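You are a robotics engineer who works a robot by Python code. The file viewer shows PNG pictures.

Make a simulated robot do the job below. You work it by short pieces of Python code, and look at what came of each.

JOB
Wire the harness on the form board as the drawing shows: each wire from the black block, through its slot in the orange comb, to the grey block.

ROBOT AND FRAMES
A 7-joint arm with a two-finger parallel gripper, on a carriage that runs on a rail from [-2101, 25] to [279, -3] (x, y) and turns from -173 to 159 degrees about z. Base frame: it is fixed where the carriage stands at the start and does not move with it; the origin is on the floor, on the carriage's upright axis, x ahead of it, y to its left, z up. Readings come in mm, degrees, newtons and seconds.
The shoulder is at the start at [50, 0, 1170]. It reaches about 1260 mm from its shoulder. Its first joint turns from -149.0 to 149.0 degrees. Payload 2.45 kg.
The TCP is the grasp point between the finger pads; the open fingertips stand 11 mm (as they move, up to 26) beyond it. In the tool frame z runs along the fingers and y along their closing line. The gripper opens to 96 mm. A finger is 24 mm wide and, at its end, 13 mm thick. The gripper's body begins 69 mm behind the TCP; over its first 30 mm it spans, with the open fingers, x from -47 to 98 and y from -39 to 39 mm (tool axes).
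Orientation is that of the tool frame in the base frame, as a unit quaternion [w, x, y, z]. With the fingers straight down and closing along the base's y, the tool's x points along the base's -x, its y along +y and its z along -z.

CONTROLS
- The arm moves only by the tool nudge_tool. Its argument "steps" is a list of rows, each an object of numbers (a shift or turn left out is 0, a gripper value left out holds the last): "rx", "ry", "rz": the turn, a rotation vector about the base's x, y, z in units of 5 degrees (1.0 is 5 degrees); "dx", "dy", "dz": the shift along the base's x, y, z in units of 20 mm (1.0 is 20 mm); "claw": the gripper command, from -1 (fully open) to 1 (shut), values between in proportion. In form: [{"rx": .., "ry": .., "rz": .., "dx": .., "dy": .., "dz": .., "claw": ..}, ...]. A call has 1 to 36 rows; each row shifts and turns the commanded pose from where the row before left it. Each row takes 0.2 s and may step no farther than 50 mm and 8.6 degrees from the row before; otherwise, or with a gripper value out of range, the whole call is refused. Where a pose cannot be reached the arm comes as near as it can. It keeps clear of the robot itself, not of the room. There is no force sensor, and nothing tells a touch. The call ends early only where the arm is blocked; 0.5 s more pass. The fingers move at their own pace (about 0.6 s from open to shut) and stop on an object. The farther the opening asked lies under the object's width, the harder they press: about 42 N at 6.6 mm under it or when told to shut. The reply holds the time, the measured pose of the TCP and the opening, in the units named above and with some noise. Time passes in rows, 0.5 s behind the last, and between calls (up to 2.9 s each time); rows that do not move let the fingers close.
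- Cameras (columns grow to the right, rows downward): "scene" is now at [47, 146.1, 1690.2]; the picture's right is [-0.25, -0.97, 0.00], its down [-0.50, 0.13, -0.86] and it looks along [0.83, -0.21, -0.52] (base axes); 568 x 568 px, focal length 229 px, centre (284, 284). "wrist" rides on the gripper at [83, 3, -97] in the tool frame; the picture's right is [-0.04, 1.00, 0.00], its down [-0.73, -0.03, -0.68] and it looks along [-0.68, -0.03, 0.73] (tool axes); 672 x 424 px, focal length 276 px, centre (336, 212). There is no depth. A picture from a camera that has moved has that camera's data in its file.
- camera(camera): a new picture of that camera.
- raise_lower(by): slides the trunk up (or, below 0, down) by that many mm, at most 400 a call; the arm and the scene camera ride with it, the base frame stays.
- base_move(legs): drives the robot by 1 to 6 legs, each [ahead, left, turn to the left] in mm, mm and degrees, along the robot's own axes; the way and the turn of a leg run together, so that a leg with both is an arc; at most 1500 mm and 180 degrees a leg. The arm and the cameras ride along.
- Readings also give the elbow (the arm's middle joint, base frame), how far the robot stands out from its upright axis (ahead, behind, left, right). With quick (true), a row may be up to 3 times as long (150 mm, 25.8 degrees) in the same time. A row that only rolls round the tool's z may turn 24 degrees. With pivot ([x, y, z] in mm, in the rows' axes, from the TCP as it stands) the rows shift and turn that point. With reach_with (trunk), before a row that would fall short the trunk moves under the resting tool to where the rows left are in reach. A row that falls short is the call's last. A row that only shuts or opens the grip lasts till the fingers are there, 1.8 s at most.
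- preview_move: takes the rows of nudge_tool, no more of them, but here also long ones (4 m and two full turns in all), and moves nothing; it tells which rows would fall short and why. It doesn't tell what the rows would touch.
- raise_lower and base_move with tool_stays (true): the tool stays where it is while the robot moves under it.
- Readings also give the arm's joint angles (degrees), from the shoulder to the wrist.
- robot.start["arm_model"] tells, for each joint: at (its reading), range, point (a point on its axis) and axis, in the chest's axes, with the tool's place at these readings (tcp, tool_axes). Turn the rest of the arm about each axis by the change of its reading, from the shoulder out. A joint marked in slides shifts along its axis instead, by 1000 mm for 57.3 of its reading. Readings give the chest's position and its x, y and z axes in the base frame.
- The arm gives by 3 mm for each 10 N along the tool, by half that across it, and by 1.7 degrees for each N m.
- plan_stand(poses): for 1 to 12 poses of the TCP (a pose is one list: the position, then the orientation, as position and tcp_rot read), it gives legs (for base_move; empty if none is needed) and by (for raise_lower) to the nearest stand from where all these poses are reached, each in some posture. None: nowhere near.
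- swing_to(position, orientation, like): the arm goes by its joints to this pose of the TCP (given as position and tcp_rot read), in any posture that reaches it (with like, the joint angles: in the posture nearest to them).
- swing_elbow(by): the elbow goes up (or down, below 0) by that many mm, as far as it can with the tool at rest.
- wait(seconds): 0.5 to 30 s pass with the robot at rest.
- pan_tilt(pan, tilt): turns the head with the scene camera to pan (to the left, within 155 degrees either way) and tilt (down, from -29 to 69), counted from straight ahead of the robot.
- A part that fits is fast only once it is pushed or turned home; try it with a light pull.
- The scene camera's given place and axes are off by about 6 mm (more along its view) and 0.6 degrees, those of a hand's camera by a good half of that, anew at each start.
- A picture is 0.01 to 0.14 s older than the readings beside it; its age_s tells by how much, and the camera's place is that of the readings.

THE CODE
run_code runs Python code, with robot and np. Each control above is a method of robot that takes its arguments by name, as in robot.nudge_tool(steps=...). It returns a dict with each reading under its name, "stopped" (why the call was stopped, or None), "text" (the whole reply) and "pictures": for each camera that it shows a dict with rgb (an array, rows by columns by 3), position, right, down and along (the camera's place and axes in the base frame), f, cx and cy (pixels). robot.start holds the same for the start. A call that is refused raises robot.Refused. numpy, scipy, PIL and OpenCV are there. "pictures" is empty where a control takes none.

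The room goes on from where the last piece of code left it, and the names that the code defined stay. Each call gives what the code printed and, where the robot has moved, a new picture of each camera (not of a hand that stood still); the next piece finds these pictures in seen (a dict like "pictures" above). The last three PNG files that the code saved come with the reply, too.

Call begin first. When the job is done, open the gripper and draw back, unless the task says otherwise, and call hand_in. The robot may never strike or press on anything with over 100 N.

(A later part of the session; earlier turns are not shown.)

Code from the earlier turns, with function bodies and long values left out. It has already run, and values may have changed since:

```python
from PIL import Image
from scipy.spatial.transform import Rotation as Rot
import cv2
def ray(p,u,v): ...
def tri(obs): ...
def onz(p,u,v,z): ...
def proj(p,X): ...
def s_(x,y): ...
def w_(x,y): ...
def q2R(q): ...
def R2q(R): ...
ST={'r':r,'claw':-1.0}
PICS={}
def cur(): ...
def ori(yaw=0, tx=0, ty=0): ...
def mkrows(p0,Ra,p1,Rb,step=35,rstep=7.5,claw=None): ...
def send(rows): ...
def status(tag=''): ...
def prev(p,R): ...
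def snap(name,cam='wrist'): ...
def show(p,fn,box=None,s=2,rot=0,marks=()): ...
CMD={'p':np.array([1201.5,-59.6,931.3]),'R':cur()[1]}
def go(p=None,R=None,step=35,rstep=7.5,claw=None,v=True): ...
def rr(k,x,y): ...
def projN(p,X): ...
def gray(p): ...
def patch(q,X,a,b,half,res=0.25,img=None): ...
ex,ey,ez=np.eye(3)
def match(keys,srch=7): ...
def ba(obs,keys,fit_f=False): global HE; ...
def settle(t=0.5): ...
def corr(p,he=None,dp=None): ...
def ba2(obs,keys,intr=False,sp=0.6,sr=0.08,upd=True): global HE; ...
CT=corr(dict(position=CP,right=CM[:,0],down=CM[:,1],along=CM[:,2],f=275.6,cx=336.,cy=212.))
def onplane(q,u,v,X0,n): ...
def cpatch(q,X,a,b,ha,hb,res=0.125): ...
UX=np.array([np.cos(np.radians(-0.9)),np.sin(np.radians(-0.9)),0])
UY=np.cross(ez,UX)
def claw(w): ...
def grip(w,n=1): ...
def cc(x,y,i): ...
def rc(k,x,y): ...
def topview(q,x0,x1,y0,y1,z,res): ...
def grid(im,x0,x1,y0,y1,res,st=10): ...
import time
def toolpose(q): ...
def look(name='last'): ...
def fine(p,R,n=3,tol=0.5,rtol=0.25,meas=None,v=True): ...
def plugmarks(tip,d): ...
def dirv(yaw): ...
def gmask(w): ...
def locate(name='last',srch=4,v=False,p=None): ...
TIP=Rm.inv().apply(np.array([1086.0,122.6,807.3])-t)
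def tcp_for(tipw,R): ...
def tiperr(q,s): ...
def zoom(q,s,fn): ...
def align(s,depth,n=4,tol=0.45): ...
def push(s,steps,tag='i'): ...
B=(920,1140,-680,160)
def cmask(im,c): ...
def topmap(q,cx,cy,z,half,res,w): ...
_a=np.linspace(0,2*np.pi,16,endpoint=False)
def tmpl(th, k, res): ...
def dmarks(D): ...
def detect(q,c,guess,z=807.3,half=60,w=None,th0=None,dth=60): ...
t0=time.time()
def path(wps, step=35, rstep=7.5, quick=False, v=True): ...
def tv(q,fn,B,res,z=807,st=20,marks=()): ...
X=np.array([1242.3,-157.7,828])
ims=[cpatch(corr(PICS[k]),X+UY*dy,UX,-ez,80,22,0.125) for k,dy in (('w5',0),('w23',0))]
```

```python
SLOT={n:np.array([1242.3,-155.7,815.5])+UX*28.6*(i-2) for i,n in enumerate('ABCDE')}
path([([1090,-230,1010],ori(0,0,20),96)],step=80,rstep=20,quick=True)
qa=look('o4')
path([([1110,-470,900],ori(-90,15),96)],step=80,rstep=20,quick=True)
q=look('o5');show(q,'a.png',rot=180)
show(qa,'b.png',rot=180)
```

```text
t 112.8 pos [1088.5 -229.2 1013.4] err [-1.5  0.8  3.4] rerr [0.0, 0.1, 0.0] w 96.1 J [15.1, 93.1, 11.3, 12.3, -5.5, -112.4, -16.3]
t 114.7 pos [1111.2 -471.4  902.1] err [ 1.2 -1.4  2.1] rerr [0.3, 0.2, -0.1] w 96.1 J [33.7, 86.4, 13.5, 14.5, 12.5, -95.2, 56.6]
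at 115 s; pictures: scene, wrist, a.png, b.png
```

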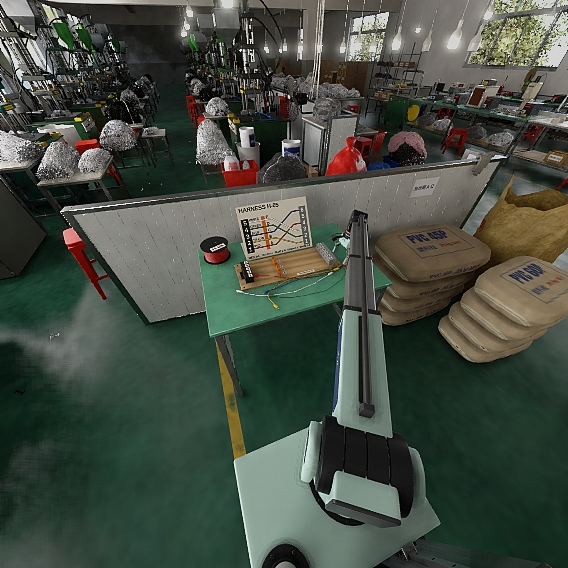

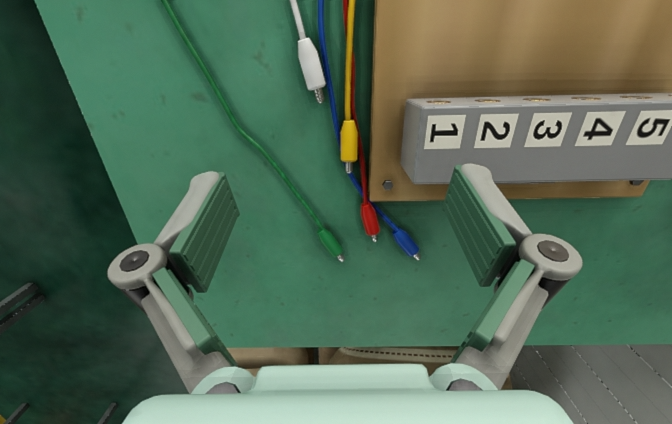

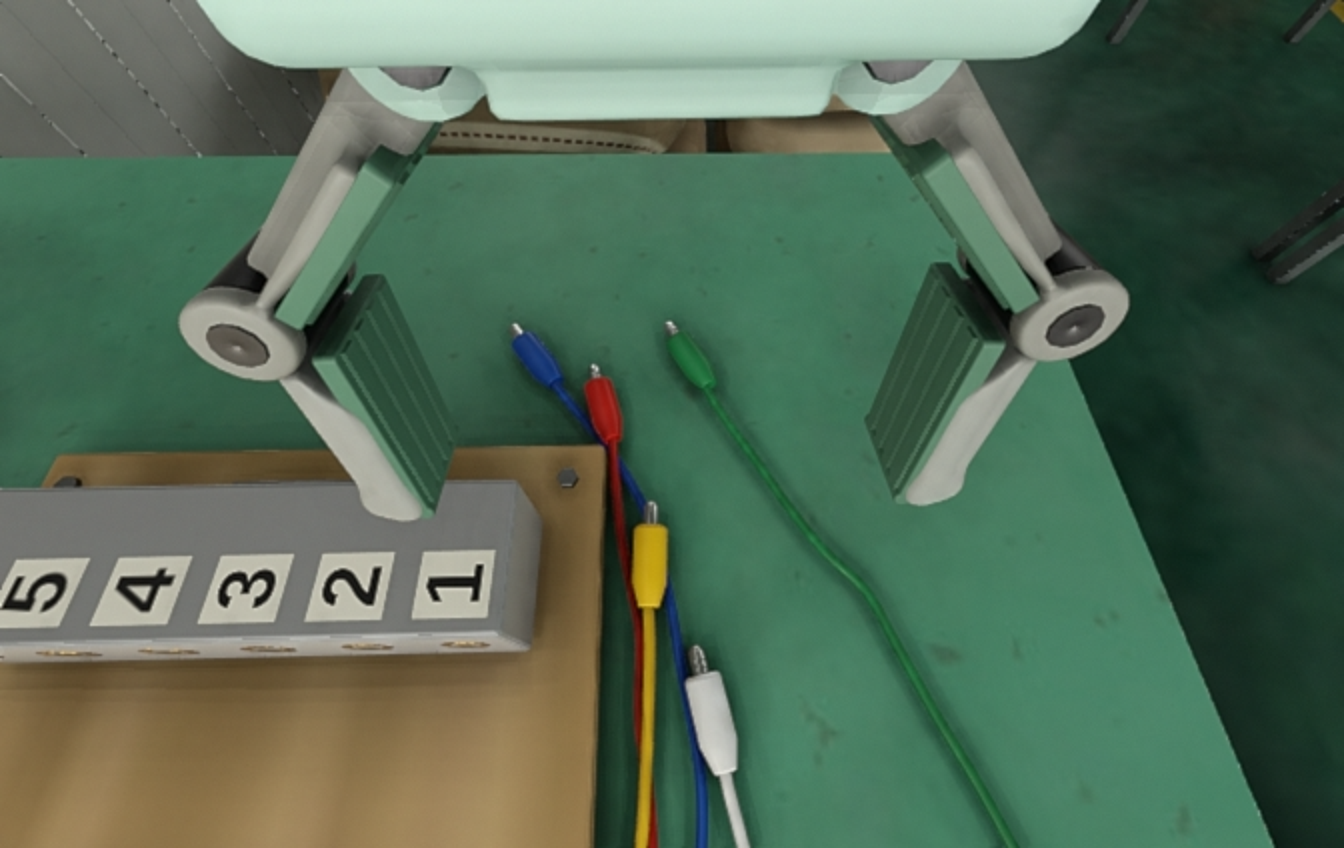

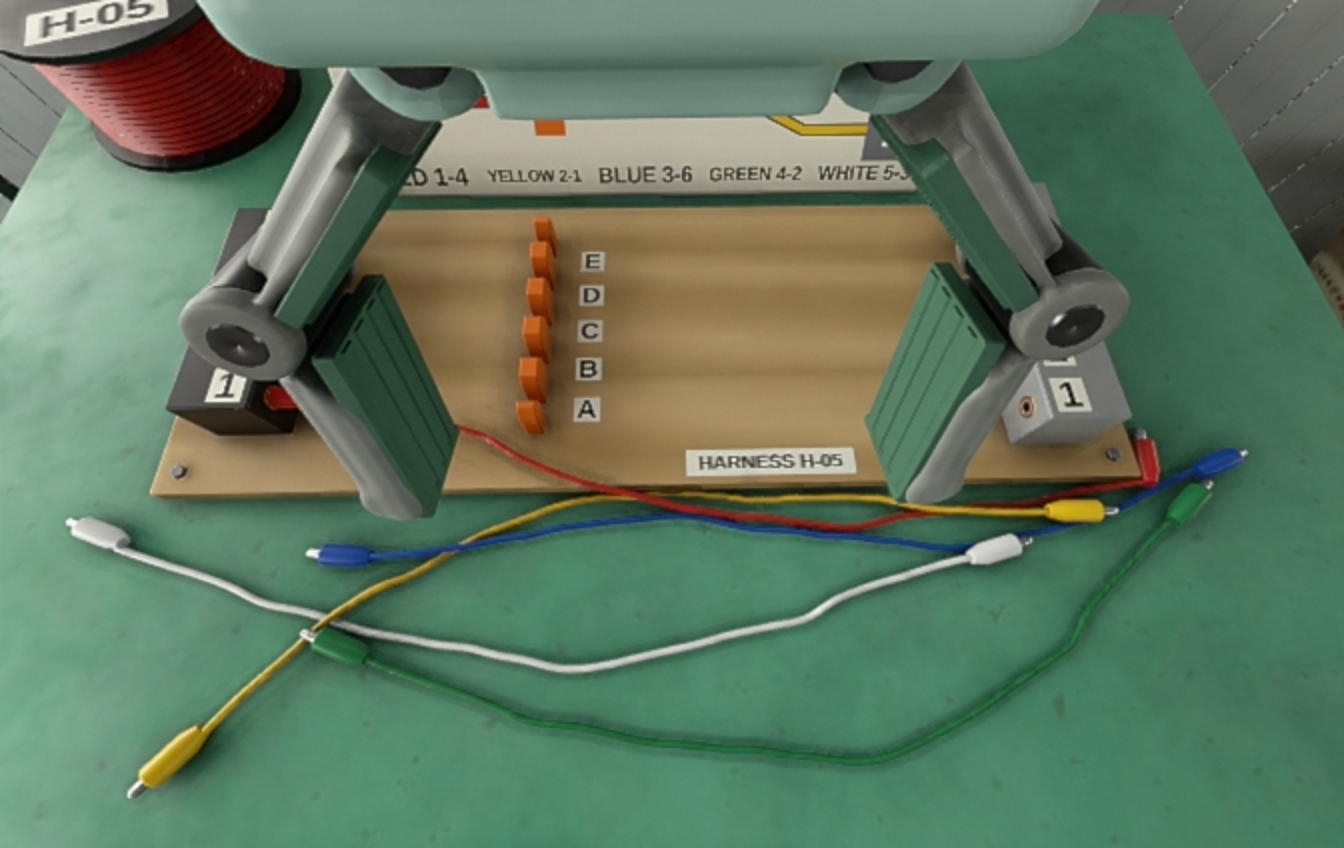

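```python
BC=np.array([1241.5,-225.6,0])
def buv(P): P=np.atleast_2d(P)-BC;return P@UX,P@UY
def foot(c,d,y0,y1,x0=-12,x1=12,st=2.0):
    s=np.cross(ez,d);A,B=np.meshgrid(np.arange(x0,x1+.1,st),np.r_[np.arange(y0,y1+.1,st),-np.arange(y0,y1+.1,st)])
    return c+A.ravel()[:,None]*d+B.ravel()[:,None]*s
def onboard(P,m=0): u,v=buv(P);return (abs(u)<105+m)&(abs(v)<290+m)
def inblocks(P,m=0):
    u,v=buv(P)
    return ((abs(u)<89+m)&(v<-215+m)&(v>-262-m))|((abs(u)<75+m)&(v>215-m)&(v<262+m))|((abs(u)<75+m)&(abs(v-70)<5+m))|(u>118-m)
COLS=['red','yellow','blue','green','white']
def others(q,c,ce,d,W,z):
    im,vis,g=topmap(q,ce[0],ce[1],z-3,40,1.0,ST['r']['grip_width'])
    P=foot(ce,d,0,W/2+13,-13,13,1.0);j=np.round(P[:,0]-ce[0]+40).astype(int).clip(0,80);i=np.round(P[:,1]-ce[1]+40).astype(int).clip(0,80)
    out={}
    for o in COLS:
        if o==c: continue
        n=int((cmask(im,o)*vis)[i,j].sum())
        if n>(14 if o=='white' else 8): out[o]=n
    return out
def wrap(a,ref=0): return (a-ref+180)%360-180+ref
LOG=[]
def pick(c,guess,th0,W=26,nmax=8,dirty_after=99,first=True,dth=70,ax=16.5,tilt=(0,0)):
    global GR
    ce=np.array([guess[0],guess[1],807.3]);th=th0;last=None;LOG.clear()
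    for it in range(nmax):
        q=look();tn=time.time()
        z=819.3 if onboard(ce)[0] else 807.3
        D=detect(q,c,ce,z=z,half=55,th0=th,dth=dth);t,Rm=toolpose(q)
        if D['s']<0.45:
            print(it,'not seen',D['s']);LOG.append((q,D,'none'))
            path([(CMD['p']+[0,0,20],None,60)],v=False);continue
        ce=D['c'];th=wrap(D['th'],th0);d=D['d'];z=819.3 if onboard(ce)[0] else 807.3
        G=D['f']-ax*d;G[2]=z
        P=foot(G,d,0,W/2+13)
        hit=inblocks(foot(G,d,0,W/2+18,-15,15),3).any();edge=(z<810 and onboard(P,1.5).any())
        oth=others(q,c,G,d,W,z)
        yaw=wrap(th,0) if abs(th)>165 else th
        R=ori(np.clip(yaw,-165,150));e=G-t;ang=np.linalg.norm((R*Rm.inv()).as_rotvec(degrees=True))
        low=t[2]<z+52 and abs(ST['r']['grip_width']-W)<4
        ok=low and np.hypot(e[0],e[1])<14 and ang<20 and not hit and not edge and (not oth or it>=dirty_after) and D['s']>0.6 and abs(yaw-np.clip(yaw,-165,150))<10
        print(it,'t',ST['r']['time_s'],'s',D['s'],'c',ce[:2],'th',round(th),'e',e[:2],'hit',hit,'edge',edge,oth,'GO' if ok else '')
        LOG.append((q,D,ok))
        off=(CMD['p']-t).clip(-2.5,2.5)*0.7 if low else np.array([1.2,0,0])
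        if ok:
            zt=z+20.7+(2.3 if oth else 0)
            T=np.array([G[0]+off[0],G[1]+off[1],zt+0.5*off[2]])
            M=T.copy();M[2]=z+32
            path([(M,R,W),(T,R,W),(T,R,W),(T,R,0)],step=50,rstep=25,quick=True,v=False)
            q=look('held');t,Rm=toolpose(q);GR=dict(z=t[2]-z,c=c)
            print('gripped w',ST['r']['grip_width'],'tool z over plug axis',round(t[2]-z,2));return True
        H=np.array([G[0]+off[0],G[1]+off[1],(z+41) if not hit else 885])
        if CMD['p'][2]>H[2]+20 and np.hypot(e[0],e[1])>30:
            M=H.copy();M[2]=max(H[2],884);path([(M,R,W),(H,R,W)],step=70,rstep=22,quick=True,v=False)
        else: path([(H,R,W)],step=50,rstep=22,quick=True,v=False)
    return False
def logpic(fn):
    ims=[]
    for q,D,ok in LOG[-6:]:
        a=q['rgb'].copy()
        for X in dmarks(D): cv2.circle(a,tuple(int(v) for v in proj(q,X)),1,(255,0,255),-1)
        ims.append(cv2.resize(a[70:290,230:450][::-1,::-1],(440,440),interpolation=cv2.INTER_CUBIC))
    while len(ims)%3: ims.append(np.zeros_like(ims[0]))
    Image.fromarray(np.vstack([np.hstack(ims[i:i+3]) for i in range(0,len(ims),3)])).save(fn)
def heldpic(fn,name='held'):
    q=PICS[name];a=[np.array(Image.fromarray(k['rgb']).crop((295,130,385,240)).resize((630,770),Image.BICUBIC).rotate(180)) for k in (PICS['r1'],q)]
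    Image.fromarray(np.hstack(a)).save(fn)
D=detect(corr(PICS['o5']),'red',(1135,-540),w=96);print(D)
ok=pick('red',D['c'],D['th'],W=24,nmax=8,dirty_after=5)
logpic('a.png')
if ok: heldpic('b.png')
```

```text
{'s': 0.91, 'c': array([1134.3, -534.5,  807.3]), 'f': array([1137.5, -547.1,  807.3]), 'th': -76.0, 'd': array([ 0.2, -1. ,  0. ])}
0 t 114.7 s 0.77 c [1134.4 -530.6] th -48 e [ 21.7 -56.8] hit False edge True {'blue': 77, 'green': 310} 
1 t 119.4 s 0.82 c [1134.1 -531.2] th -46 e [-1.1 -0. ] hit False edge True {'blue': 46, 'green': 148} 
2 t 120.2 s 0.84 c [1128.2 -533.8] th -88 e [-2.4 -1.9] hit False edge False {'blue': 56, 'green': 102} 
3 t 121.4 s 0.66 c [1133.4 -523.9] th -76 e [4.4 9.2] hit False edge True {'blue': 54, 'green': 169} 
4 t 122.4 s 0.8 c [1136.3 -532.2] th -50 e [ 3.9 -6.7] hit False edge True {'green': 179} 
5 t 123.7 s 0.79 c [1132.6 -530.3] th -38 e [-4.8  0.9] hit False edge True {'blue': 61, 'green': 71} 
6 t 124.5 s 0.81 c [1134.6 -528.8] th -38 e [3.1 1.3] hit False edge True {'yellow': 9, 'blue': 51, 'green': 45} 
7 t 125.3 s 0.8 c [1135.1 -527.8] th -38 e [1.4 0.6] hit False edge True {'blue': 48, 'green': 45}
at 126 s; pictures: scene, wrist, a.png
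```

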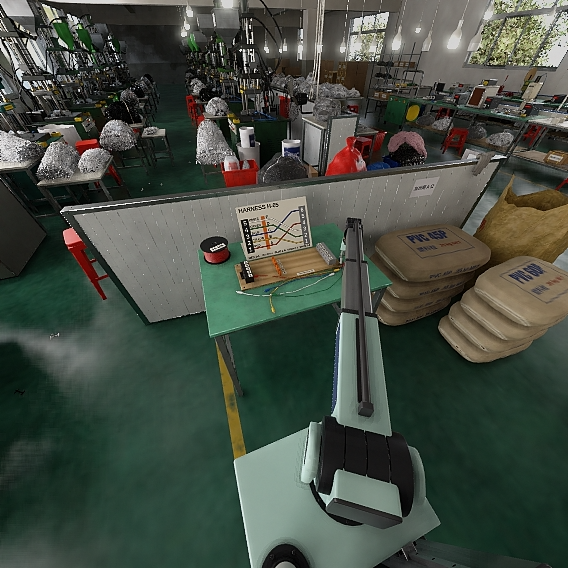

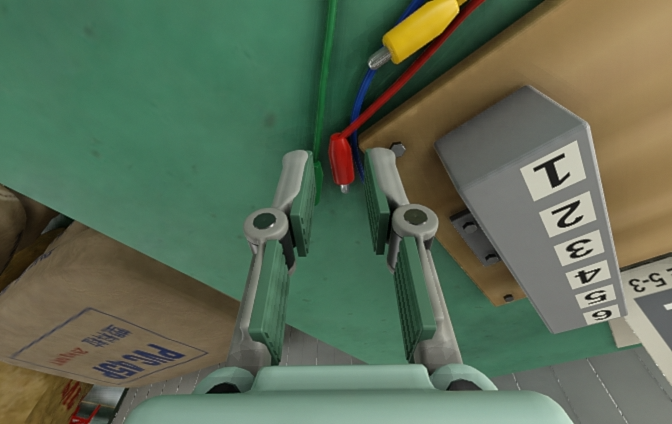

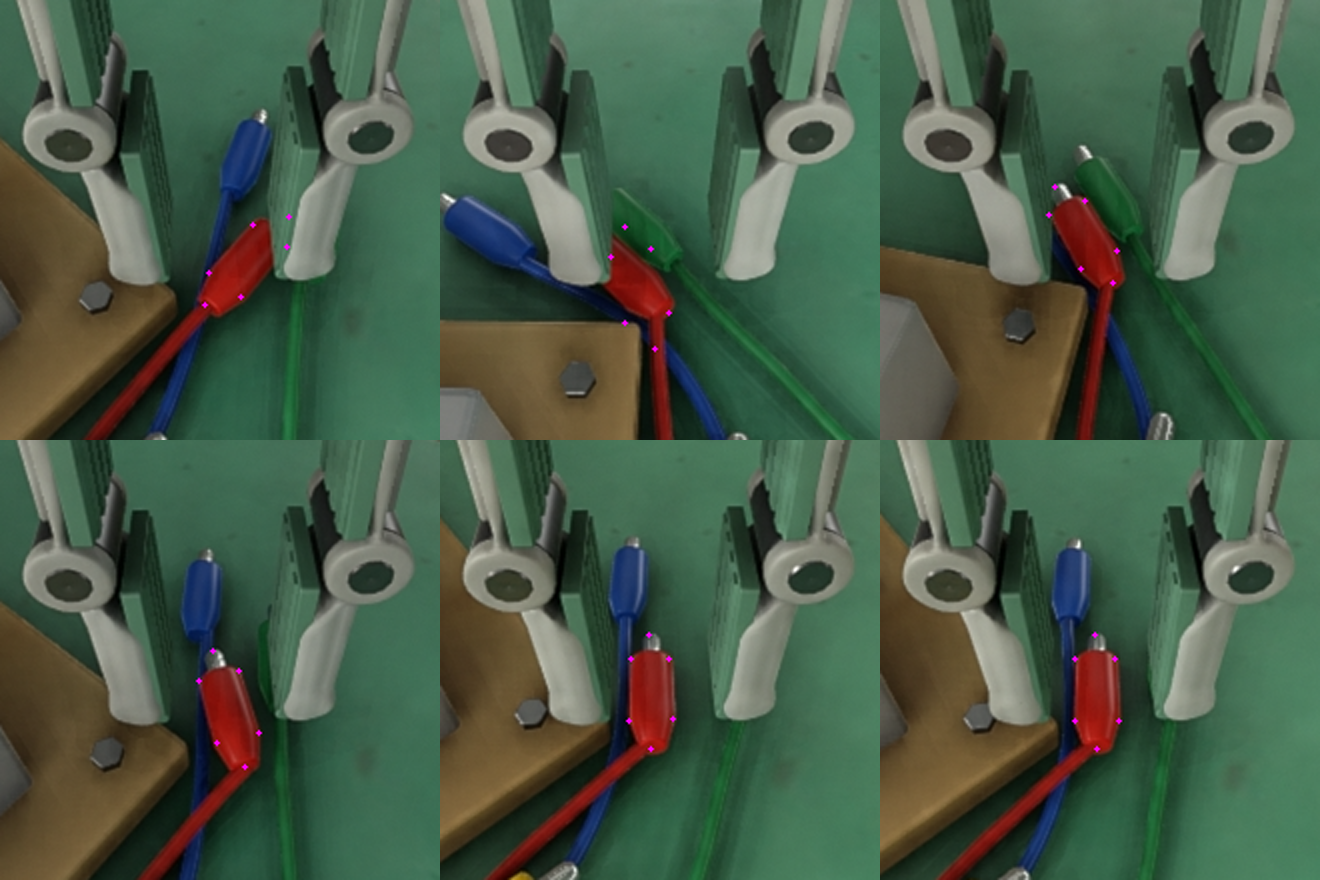

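```python
def cyaw():
    M=CMD['R'].as_matrix();a=np.degrees(np.arctan2(-M[1,0],-M[0,0]));J=ST['r']['joint angles']
    return wrap(a,-J[6]-J[0])
def turnto(p,yaw,tx=0,ty=0,w=None,y0=None,p0=None):
    y0=cyaw() if y0 is None else y0;p0=CMD['p'] if p0 is None else np.array(p0,float)
    n=int(abs(yaw-y0)//120)+1
    return [(p0+(np.array(p,float)-p0)*(i+1)/n,ori(y0+(yaw-y0)*(i+1)/n,tx*(i+1)/n,ty*(i+1)/n),w) for i in range(n)]
def yawlim(th,P,ref):
    j1=-np.degrees(np.arctan2(P[1]+4,P[0]-323));y=wrap(th,ref);lo,hi=-168-j1,168-j1
    if y<lo-18 or y>hi+18: y=wrap(th,-j1)
    return float(np.clip(y,lo,hi))
def wristfix(p,R):
    # smallest lean (about the base's y) that keeps the wrist in reach
    for a in range(0,41,2):
        R2=Rot.from_euler('y',-a,degrees=True)*R
        if np.linalg.norm(np.array(p)-217*R2.as_matrix()[:,2]-[323,-4,1170])<1043: return a
    return 99
def pick(c,guess,th0,W=26,nmax=8,dirty_after=99,dth=70,ax=16.5):
    global GR
    ce=np.array([guess[0],guess[1],807.3]);th=th0;LOG.clear()
    for it in range(nmax):
        q=look()
        z=819.3 if onboard(ce)[0] else 807.3
        D=detect(q,c,ce,z=z,half=55,th0=th,dth=dth);t,Rm=toolpose(q)
        if D['s']<0.45:
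            print(it,'not seen',D['s']);LOG.append((q,D,'none'))
            path([(CMD['p']+[0,0,20 if CMD['p'][2]<920 else 0],None,70)],v=False);continue
        ce=D['c'];th=D['th'];d=D['d'];z=819.3 if onboard(ce)[0] else 807.3
        G=D['f']-ax*d;G[2]=z
        P=foot(G,d,0,W/2+13)
        hit=inblocks(foot(G,d,0,W/2+18,-15,15),3).any();edge=(z<810 and onboard(P,1.5).any())
        oth=others(q,c,G,d,W,z)
        y0=cyaw();yaw=yawlim(th,G,y0)
        R=ori(yaw);e=G-t;ang=np.linalg.norm((R*Rm.inv()).as_rotvec(degrees=True))
        low=t[2]<z+52 and abs(ST['r']['grip_width']-W)<4
        ok=low and np.hypot(e[0],e[1])<14 and ang<20 and not hit and not edge and (not oth or it>=dirty_after) and D['s']>0.6 and abs(wrap(yaw-th))<19
        print(it,'t',ST['r']['time_s'],'s',D['s'],'c',ce[:2],'th',round(th),'e',e[:2],'hit',hit,'edge',edge,oth,'GO' if ok else '')
        LOG.append((q,D,ok))
        off=(CMD['p']-t).clip(-2.5,2.5)*0.7 if low else np.array([1.2,0,0])
        if ok:
            zt=z+20.7+(2.0 if oth else 0)
            T=np.array([G[0]+off[0],G[1]+off[1],zt+0.5*off[2]])
            M=T.copy();M[2]=z+32
            path([(M,R,W),(T,R,W),(T,R,W),(T,R,0)],step=50,rstep=25,quick=True,v=False)
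            q=look('held');t,Rm=toolpose(q);GR=dict(z=t[2]-z,c=c,zp=z)
            print('gripped w',ST['r']['grip_width'],'tool z over plug axis',round(t[2]-z,2));return 10.5<ST['r']['grip_width']<13.3
        H=np.array([G[0]+off[0],G[1]+off[1],(z+41) if not hit else 888])
        if CMD['p'][2]>H[2]+20 and (np.hypot(e[0],e[1])>30 or abs(yaw-y0)>40):
            M=H.copy();M[2]=max(H[2],888);path(turnto(M,yaw,w=W)+[(H,R,W)],step=70,rstep=22,quick=True,v=False)
        else: path(turnto(H,yaw,w=W),step=50,rstep=22,quick=True,v=False)
    return False
def inhand(name='held',zt=None):
    global TIP
    p=PICS[name];zt=GR['z'] if zt is None else zt
    m=cmask(p['rgb'],GR['c'])[:,331:350].sum(1)
    rows=[v for v in range(165,235) if m[v]>=11]
    vf=max(rows)+1 if rows else 209
    a=onplane(CT,340,vf,[0,0,zt-5.7],ez)[0]-onplane(CT,340,209,[0,0,19.8-5.7],ez)[0]
    TIP=np.array([-25.6+a,-0.3,zt]);print('front row',vf,'TIP',TIP)
GR=dict(z=19.8,c='red');inhand('r_held')
def survey(name,v=False):
    path([(CMD['p']+[0,0,max(0,890-CMD['p'][2])],None,None)]+turnto([1090,-230,1010],0,0,20,96,p0=CMD['p']+[0,0,max(0,890-CMD['p'][2])]),step=80,rstep=20,quick=True,v=v)
    return look(name)
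g=onz(seen['scene'],273,308,807);print('guess',g)
q=survey('o6');show(q,'c.png',rot=180)
D=detect(q,'yellow',g,half=80);print(D)
ok=D['s']>0.5 and pick('yellow',D['c'],D['th'],W=30,nmax=6)
logpic('a.png')
if ok: inhand();heldpic('b.png')
```

```text
front row 205 TIP [-22.9  -0.3  19.8]
guess [981.1 -52.5 807. ]
{'s': 0.44, 'c': array([966.2, -97.5, 807.3]), 'f': array([ 954.5, -103.2,  807.3]), 'th': -154.0, 'd': array([-0.9, -0.4,  0. ])}
at 131 s; pictures: scene, wrist, c.png, a.png
```

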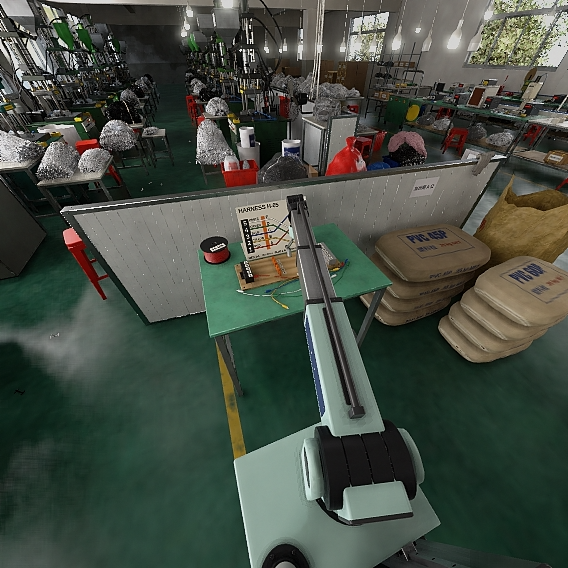

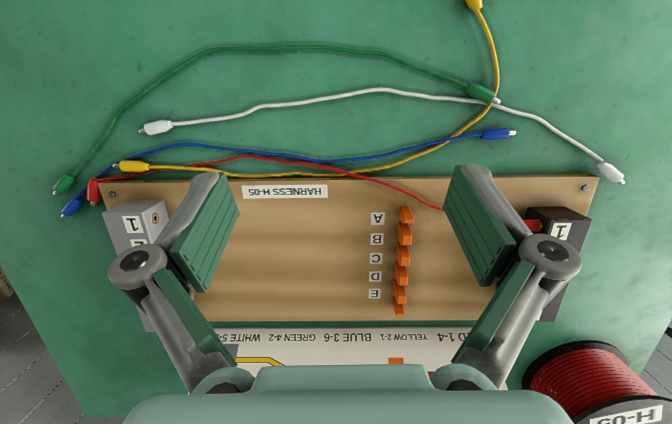

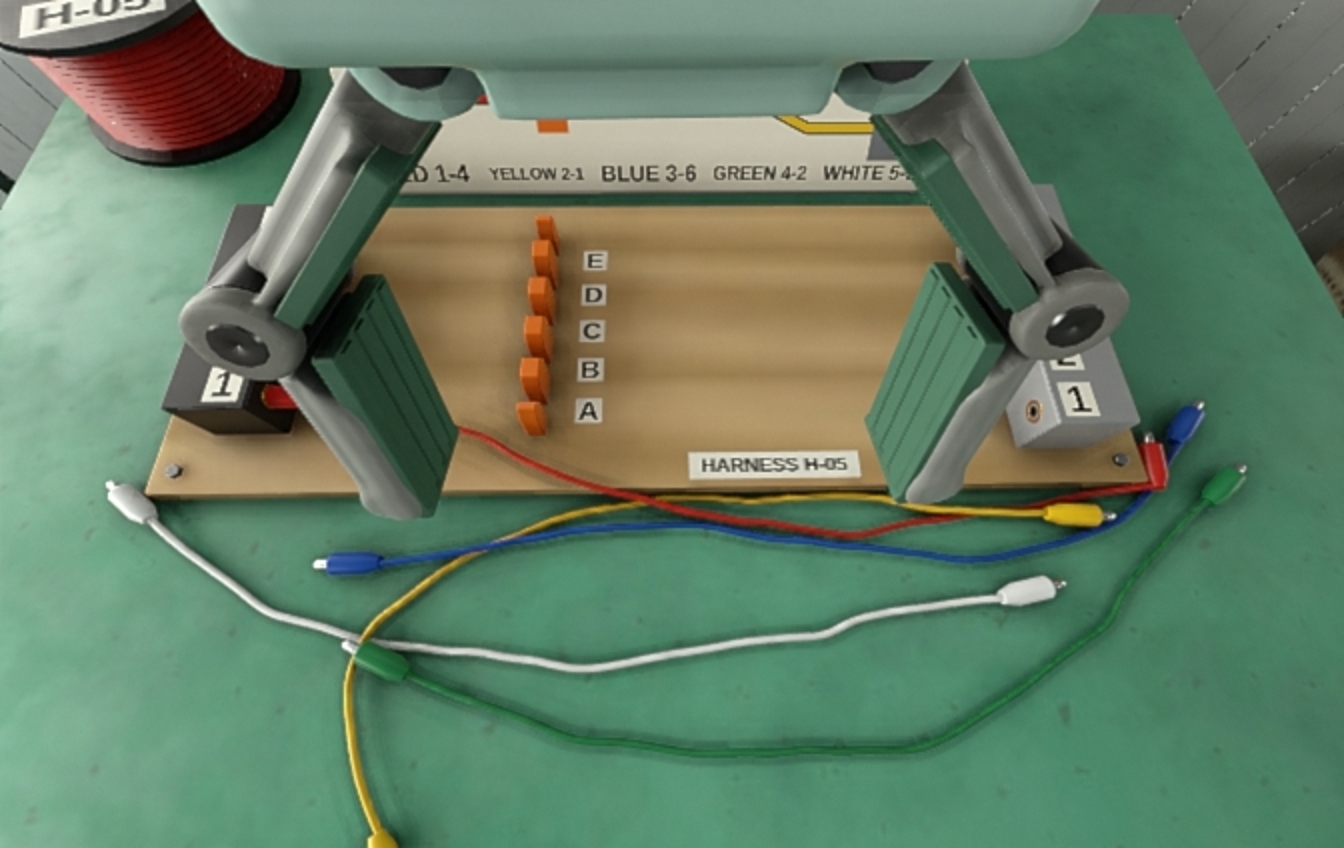

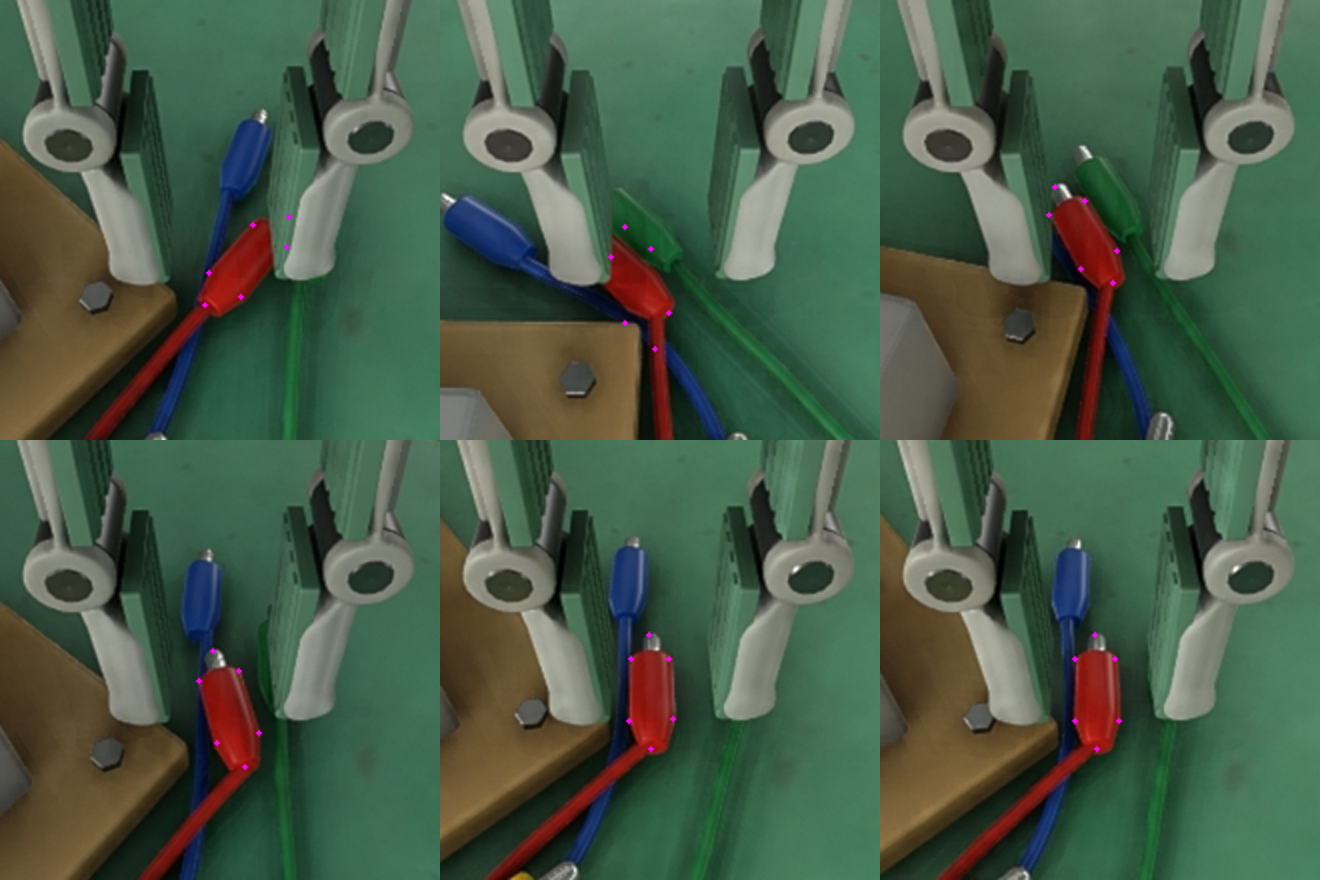

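```python
def inhand(name='held',zt=None):
    global TIP
    p=PICS[name];zt=GR['z'] if zt is None else zt
    m=cmask(p['rgb'],GR['c'])[:,331:350].sum(1)
    rows=[v for v in range(165,235) if m[v]>=(13 if GR['c']=='white' else 5)]
    vf=max(rows)+1 if rows else 209
    a=onplane(CT,340,vf,[0,0,zt-5.7],ez)[0]-onplane(CT,340,209,[0,0,19.8-5.7],ez)[0]
    TIP=np.array([-25.6+a,-0.3,zt]);print('front row',vf,'TIP',TIP)
inhand('r_held')
def survey(name,v=False):
    path([(CMD['p']+[0,0,max(0,890-CMD['p'][2])],None,None)]+turnto([1060,-230,1030],0,0,22,96,p0=CMD['p']+[0,0,max(0,890-CMD['p'][2])]),step=80,rstep=20,quick=True,v=v)
    return look(name)
path(turnto([980,-105,885],-135,w=40),step=70,rstep=22,quick=True)
ok=pick('yellow',(968,-118),-135,W=32,nmax=6)
logpic('a.png')
if ok: inhand();heldpic('b.png')
```

```text
front row 208 TIP [-24.9  -0.3  19.8]
t 136.2 pos [ 976.6 -105.4  885.9] err [-3.4 -0.4  0.9] rerr [0.0, -0.1, 0.0] w 40.0 J [8.9, 84.1, 5.5, 6.2, 0.0, -84.0, 126.2]
0 t 136.2 s 0.81 c [956.9 -62.1] th -171 e [-17.   45.4] hit False edge False {} 
1 t 137.6 s 0.94 c [ 973.  -124.1] th -137 e [ 15.9 -58.9] hit False edge False {} 
2 not seen 0.0
3 t 140.0 s 0.74 c [956.  -59.2] th -177 e [-15.8  63.1] hit False edge False {'green': 35} 
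4 t 141.3 s 0.47 c [917.4  -1.5] th 179 e [-38.3  58.2] hit False edge False {} 
5 t 142.5 s 0.62 c [912.9  56. ] th 179 e [-2.8 57.3] hit False edge False {}
at 147 s; pictures: scene, wrist, a.png
```

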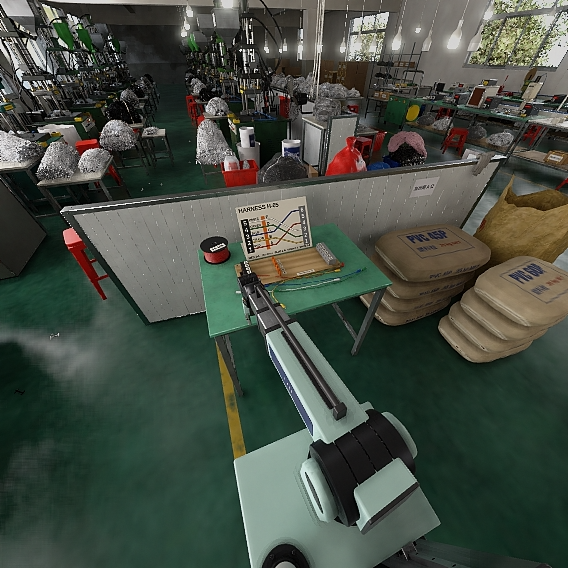

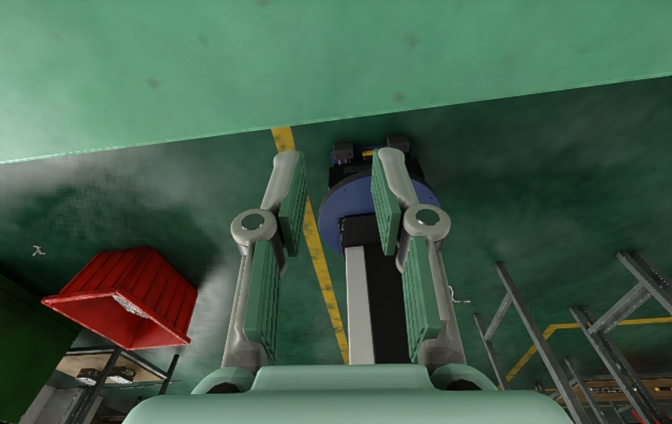

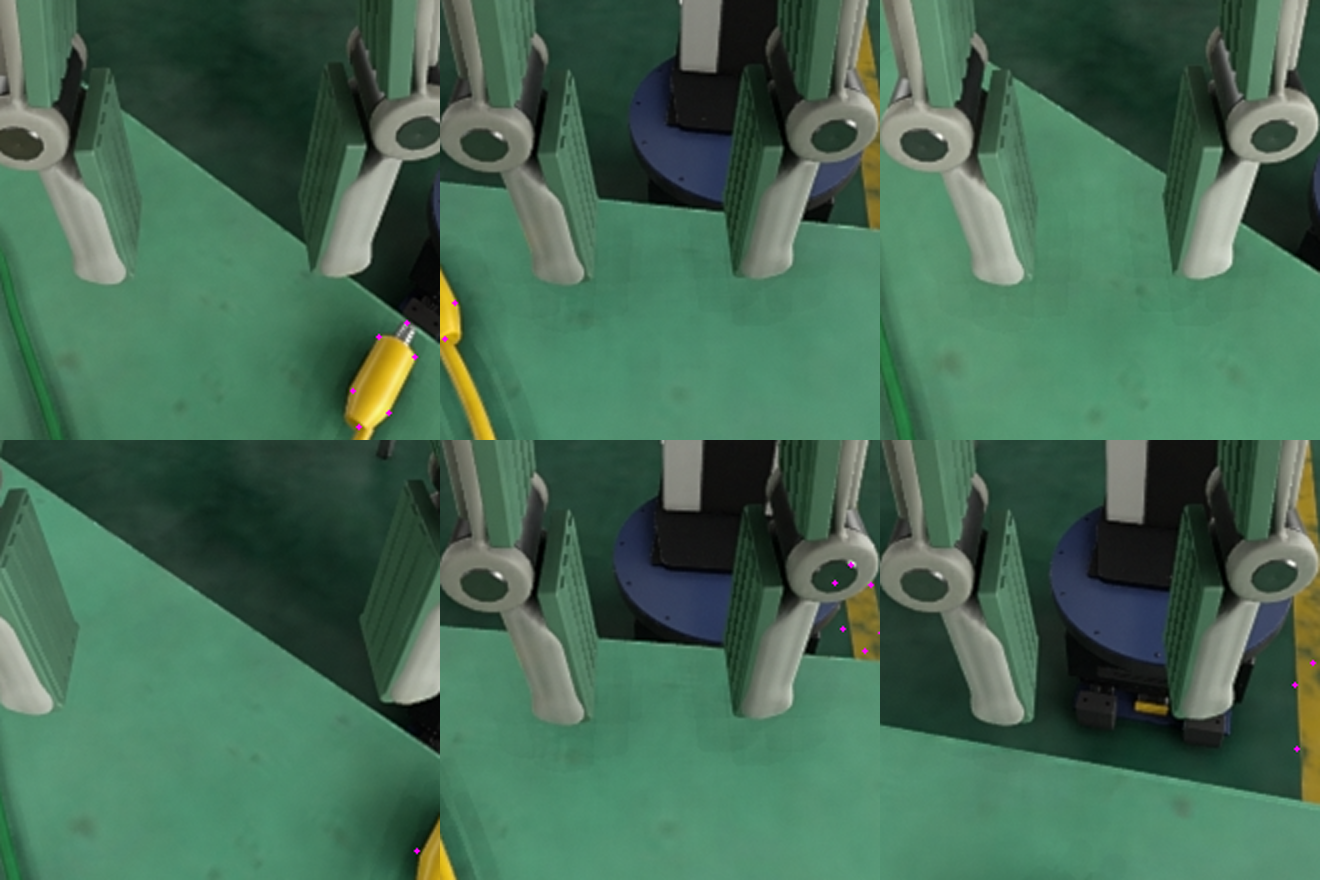

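```python
_topmap=topmap
def topmap(q,cx,cy,z,half,res,w):
    im,vis,g=_topmap(q,cx,cy,z,half,res,w)
    Xg,Yg=np.meshgrid(cx+g,cy+g,indexing='xy')
    vis=vis*(Xg>932+0.0155*(Yg+170))*(Xg<1352)
    return im,vis,g
import re
def tlook(name='last'):
    r=robot.camera(camera='wrist');p=r['pictures']['wrist'];PICS[name]=p
    ST['taken']=r['taken'];ST['ctext']=r['text']
    m=re.search(r'time_s: ([\d.]+)',r['text'])
    tk=r['taken']
    tt=float(tk) if isinstance(tk,(int,float)) else (float(m.group(1)) if m else None)
    return corr(p),tt
def others2(q,c,ce,d,y1,z):
    im,vis,g=topmap(q,ce[0],ce[1],z-3,55,1.0,ST['r']['grip_width'])
    P=foot(ce,d,0,y1,-13,13,1.0);j=np.round(P[:,0]-ce[0]+55).astype(int).clip(0,110);i=np.round(P[:,1]-ce[1]+55).astype(int).clip(0,110)
    out={}
    for o in COLS:
        if o==c: continue
        mk=cv2.morphologyEx((cmask(im,o)*vis).astype(np.uint8),cv2.MORPH_OPEN,np.ones((2,2),np.uint8))
        n=int(mk[i,j].sum())
        if n>25: out[o]=n
    return out
def trap(c,guess,th0,rounds=4,nb=10,ax=16.5,lead=2.5,clean=True):
    global GR
    ce=np.array([guess[0],guess[1],807.3]);th=th0;LOG.clear()
    for rd in range(rounds):
        tr=[];z=819.3 if onboard(ce)[0] else 807.3
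        for it in range(nb):
            q,tt=tlook();t,Rm=toolpose(q);low=t[2]<z+26
            D=detect(q,c,ce,z=z,half=75,th0=th,dth=70);LOG.append((q,D,0))
            if D['s']<0.55: print('  ',tt,'not seen',D['s']);continue
            G=D['f']-ax*D['d'];M=Rm.as_matrix();lat=(G-t)@M[:,1];axl=-(G-t)@M[:,0];da=wrap(D['th']-np.degrees(np.arctan2(-M[1,0],-M[0,0])))
            tr.append((it,G,wrap(D['th'],th),lat,axl))
            go_=False;oth={}
            if low and len(tr)>1 and tr[-2][0]==it-1:
                dl=lat-tr[-2][3];pl=lat+lead*dl
                if abs(pl)<12 and abs(lat)<26 and abs(axl)<8 and abs(da)<28:
                    oth=others2(q,c,np.array([t[0],t[1],z]),-M[:,0],27,z);go_=not(oth and clean)
            print('  ',tt,'s',D['s'],'G',G[:2],'th',round(D['th']),'lat %.1f ax %.1f'%(lat,axl),oth,'GO' if go_ else '')
            if go_:
                grip(0);q=look('held');t,Rm=toolpose(q);GR=dict(z=t[2]-z,c=c,zp=z)
                print('gripped w',ST['r']['grip_width'],'tool z over plug axis',round(t[2]-z,2));return 10.5<ST['r']['grip_width']<13.3
            if not low and len(tr)>=nb//2: break
        if not tr:
            path([(CMD['p']+[0,0,50 if CMD['p'][2]<900 else 0],None,96)],v=False);continue
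        ce=np.mean([a[1] for a in tr],0);th=float(np.mean([a[2] for a in tr]));z=819.3 if onboard(ce)[0] else 807.3;ce[2]=z
        yaw=yawlim(th,ce,cyaw());d=dirv(yaw)
        if inblocks(foot(ce,d,0,75,-15,15),3).any() or (z<810 and onboard(foot(ce,d,0,56),1.5).any()):
            print('no room at',ce,th);return False
        H=np.array([ce[0]+1.3,ce[1],z+20.9])
        path(turnto(H+[0,0,12],yaw,w=96)+[(H,ori(yaw),96)],step=45,rstep=22,quick=True,v=False)
        t,Rm=toolpose(look())
        if abs(t[2]-(z+20.7))>0.9: path([(CMD['p']+[0,0,0.9*(z+20.7-t[2])],None,96)],v=False)
    return False
print(cyaw())
path([(CMD['p']+[0,0,40],None,96)]+turnto([975,-95,885],-155,w=96,p0=CMD['p']+[0,0,40]),step=70,rstep=24,quick=True)
ok=trap('yellow',(965,-95),-155)
print(ST['taken'],ST['ctext'])
logpic('a.png')
if ok: inhand();heldpic('b.png')
```

```text
173.77208848256285
t 153.7 pos [973.5 -95.1 887.3] err [-1.5 -0.1  2.3] rerr [0.1, -0.1, -0.2] w 96.2 J [8.1, 84.2, 5.6, 5.9, 0.1, -84.3, 147.0]
   None s 0.79 G [991.2 -15.5] th 151 lat -65.8 ax -50.3 {} 
   None not seen 0.3
   None not seen 0.3
   None not seen 0.3
   None not seen 0.3
   None s 0.73 G [992.6 -14.3] th 139 lat -66.2 ax -52.2 {} 
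   None s 0.74 G [982.7 -32.5] th 151 lat -53.9 ax -35.5 {} 
   None s 0.85 G [978.8 -48.5] th 169 lat -41.0 ax -25.2 {} 
   None s 0.85 G [974.3 -69.9] th -173 lat -23.6 ax -12.1 {} 
   None s 0.82 G [989.5 -27.7] th 163 lat -10.4 ax -2.0 {} 
   None s 0.77 G [1004.7   -7.1] th 145 lat -35.1 ax -8.9 {} 
   None s 0.83 G [1006.3   -5.3] th 139 lat -37.3 ax -9.8 {} 
   None s 0.88 G [998.5 -12.4] th 143 lat -27.9 ax -5.1 {} 
   None s 0.86 G [993.1 -21.1] th 151 lat -17.9 ax -3.0 {} GO
grip 11.0
gripped w 11.0 tool z over plug axis 20.77
 taken
front row 215 TIP [-30.6  -0.3  20.8]
at 162 s; pictures: scene, wrist, a.png, b.png
```

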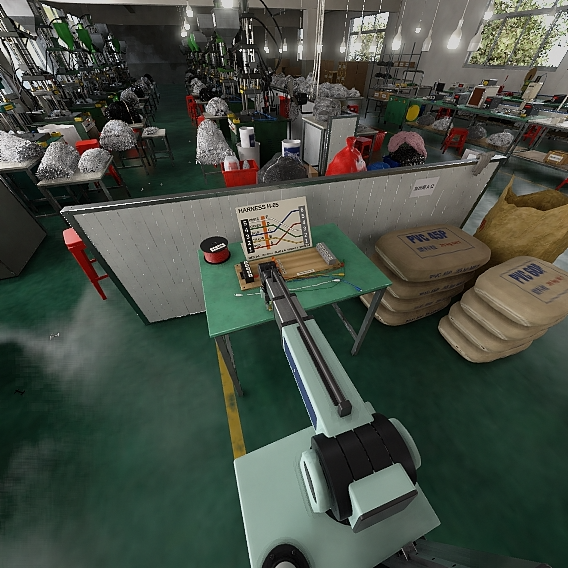

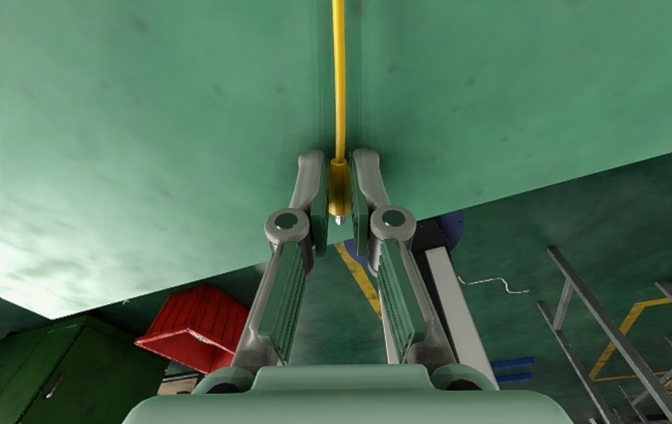

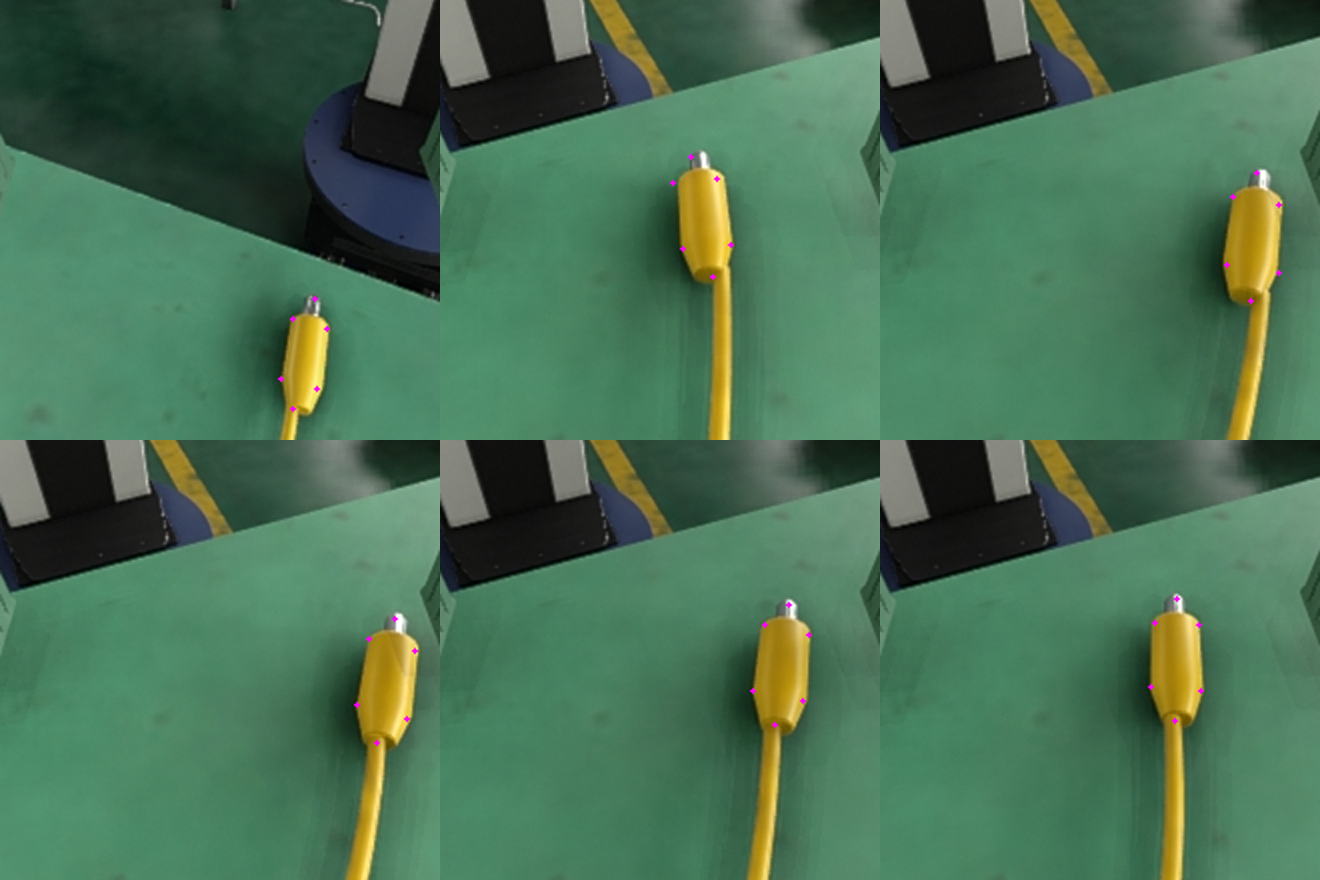

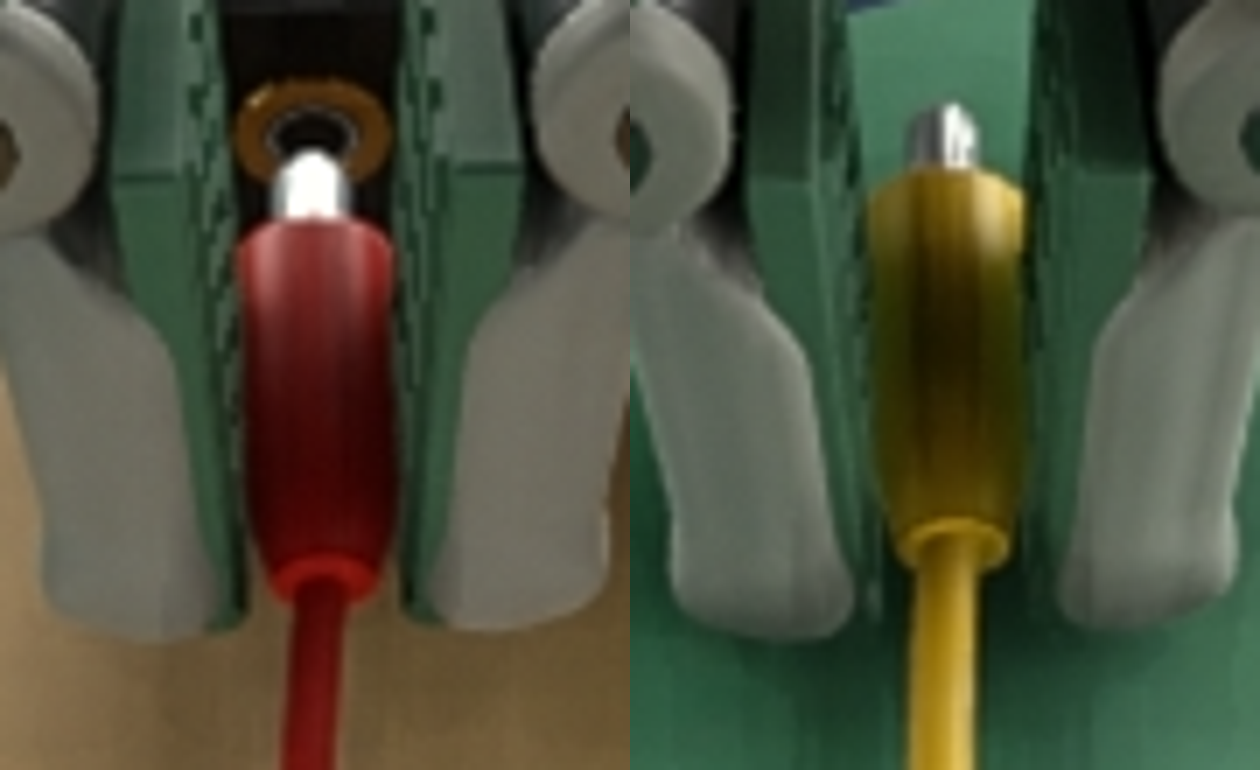

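```python
def regrip(fwd=0,w=16,dz=0):
    global GR
    d=-CMD['R'].as_matrix()[:,0]
    grip(w)
    if fwd or dz: path([(CMD['p']+d*fwd+[0,0,dz],None,w)],v=False)
    grip(0);q=look('held');t,Rm=toolpose(q);GR['z']=t[2]-GR['zp'];print('z',GR['z'])
def rowsfor(x,z,pitch):
    # picture rows of: body's front top edge, rear ring's top edge (tool frame, tip x, axis z at grip centre)
    c,s=np.cos(np.radians(pitch)),np.sin(np.radians(pitch));out=[]
    for a,h in ((x+9.6,5.6),(x+37,3.7)):
        P=np.array([a*c+h*s,0,z+a*s-h*c]);out.append(proj(CT,P)[1])
    return np.array(out)
print('ref',rowsfor(-25.6,19.8,0),240-np.array([217,555])/7)
for x,z,pt in [(-30.6,20.8,0),(-25.6,15,0),(-28,20,6),(-28,19.5,8)]: print(x,z,pt,rowsfor(x,z,pt))
print('obs',240-np.array([168,518])/7)
PICS['y_first']=PICS['held']
regrip(fwd=2)
inhand();heldpic('b.png')
```

```text
ref [209.2 160.2] [209.  160.7]
-30.6 20.8 0 [215.1 168.5]
-25.6 15 0 [215.7 166.3]
-28 20 6 [214.  162.8]
-28 19.5 8 [215.1 162.8]
obs [216. 166.]
grip 15.6
grip 11.3
z 19.524232240223796
front row 205 TIP [-22.7  -0.3  19.5]
at 167 s; pictures: scene, wrist, b.png
```

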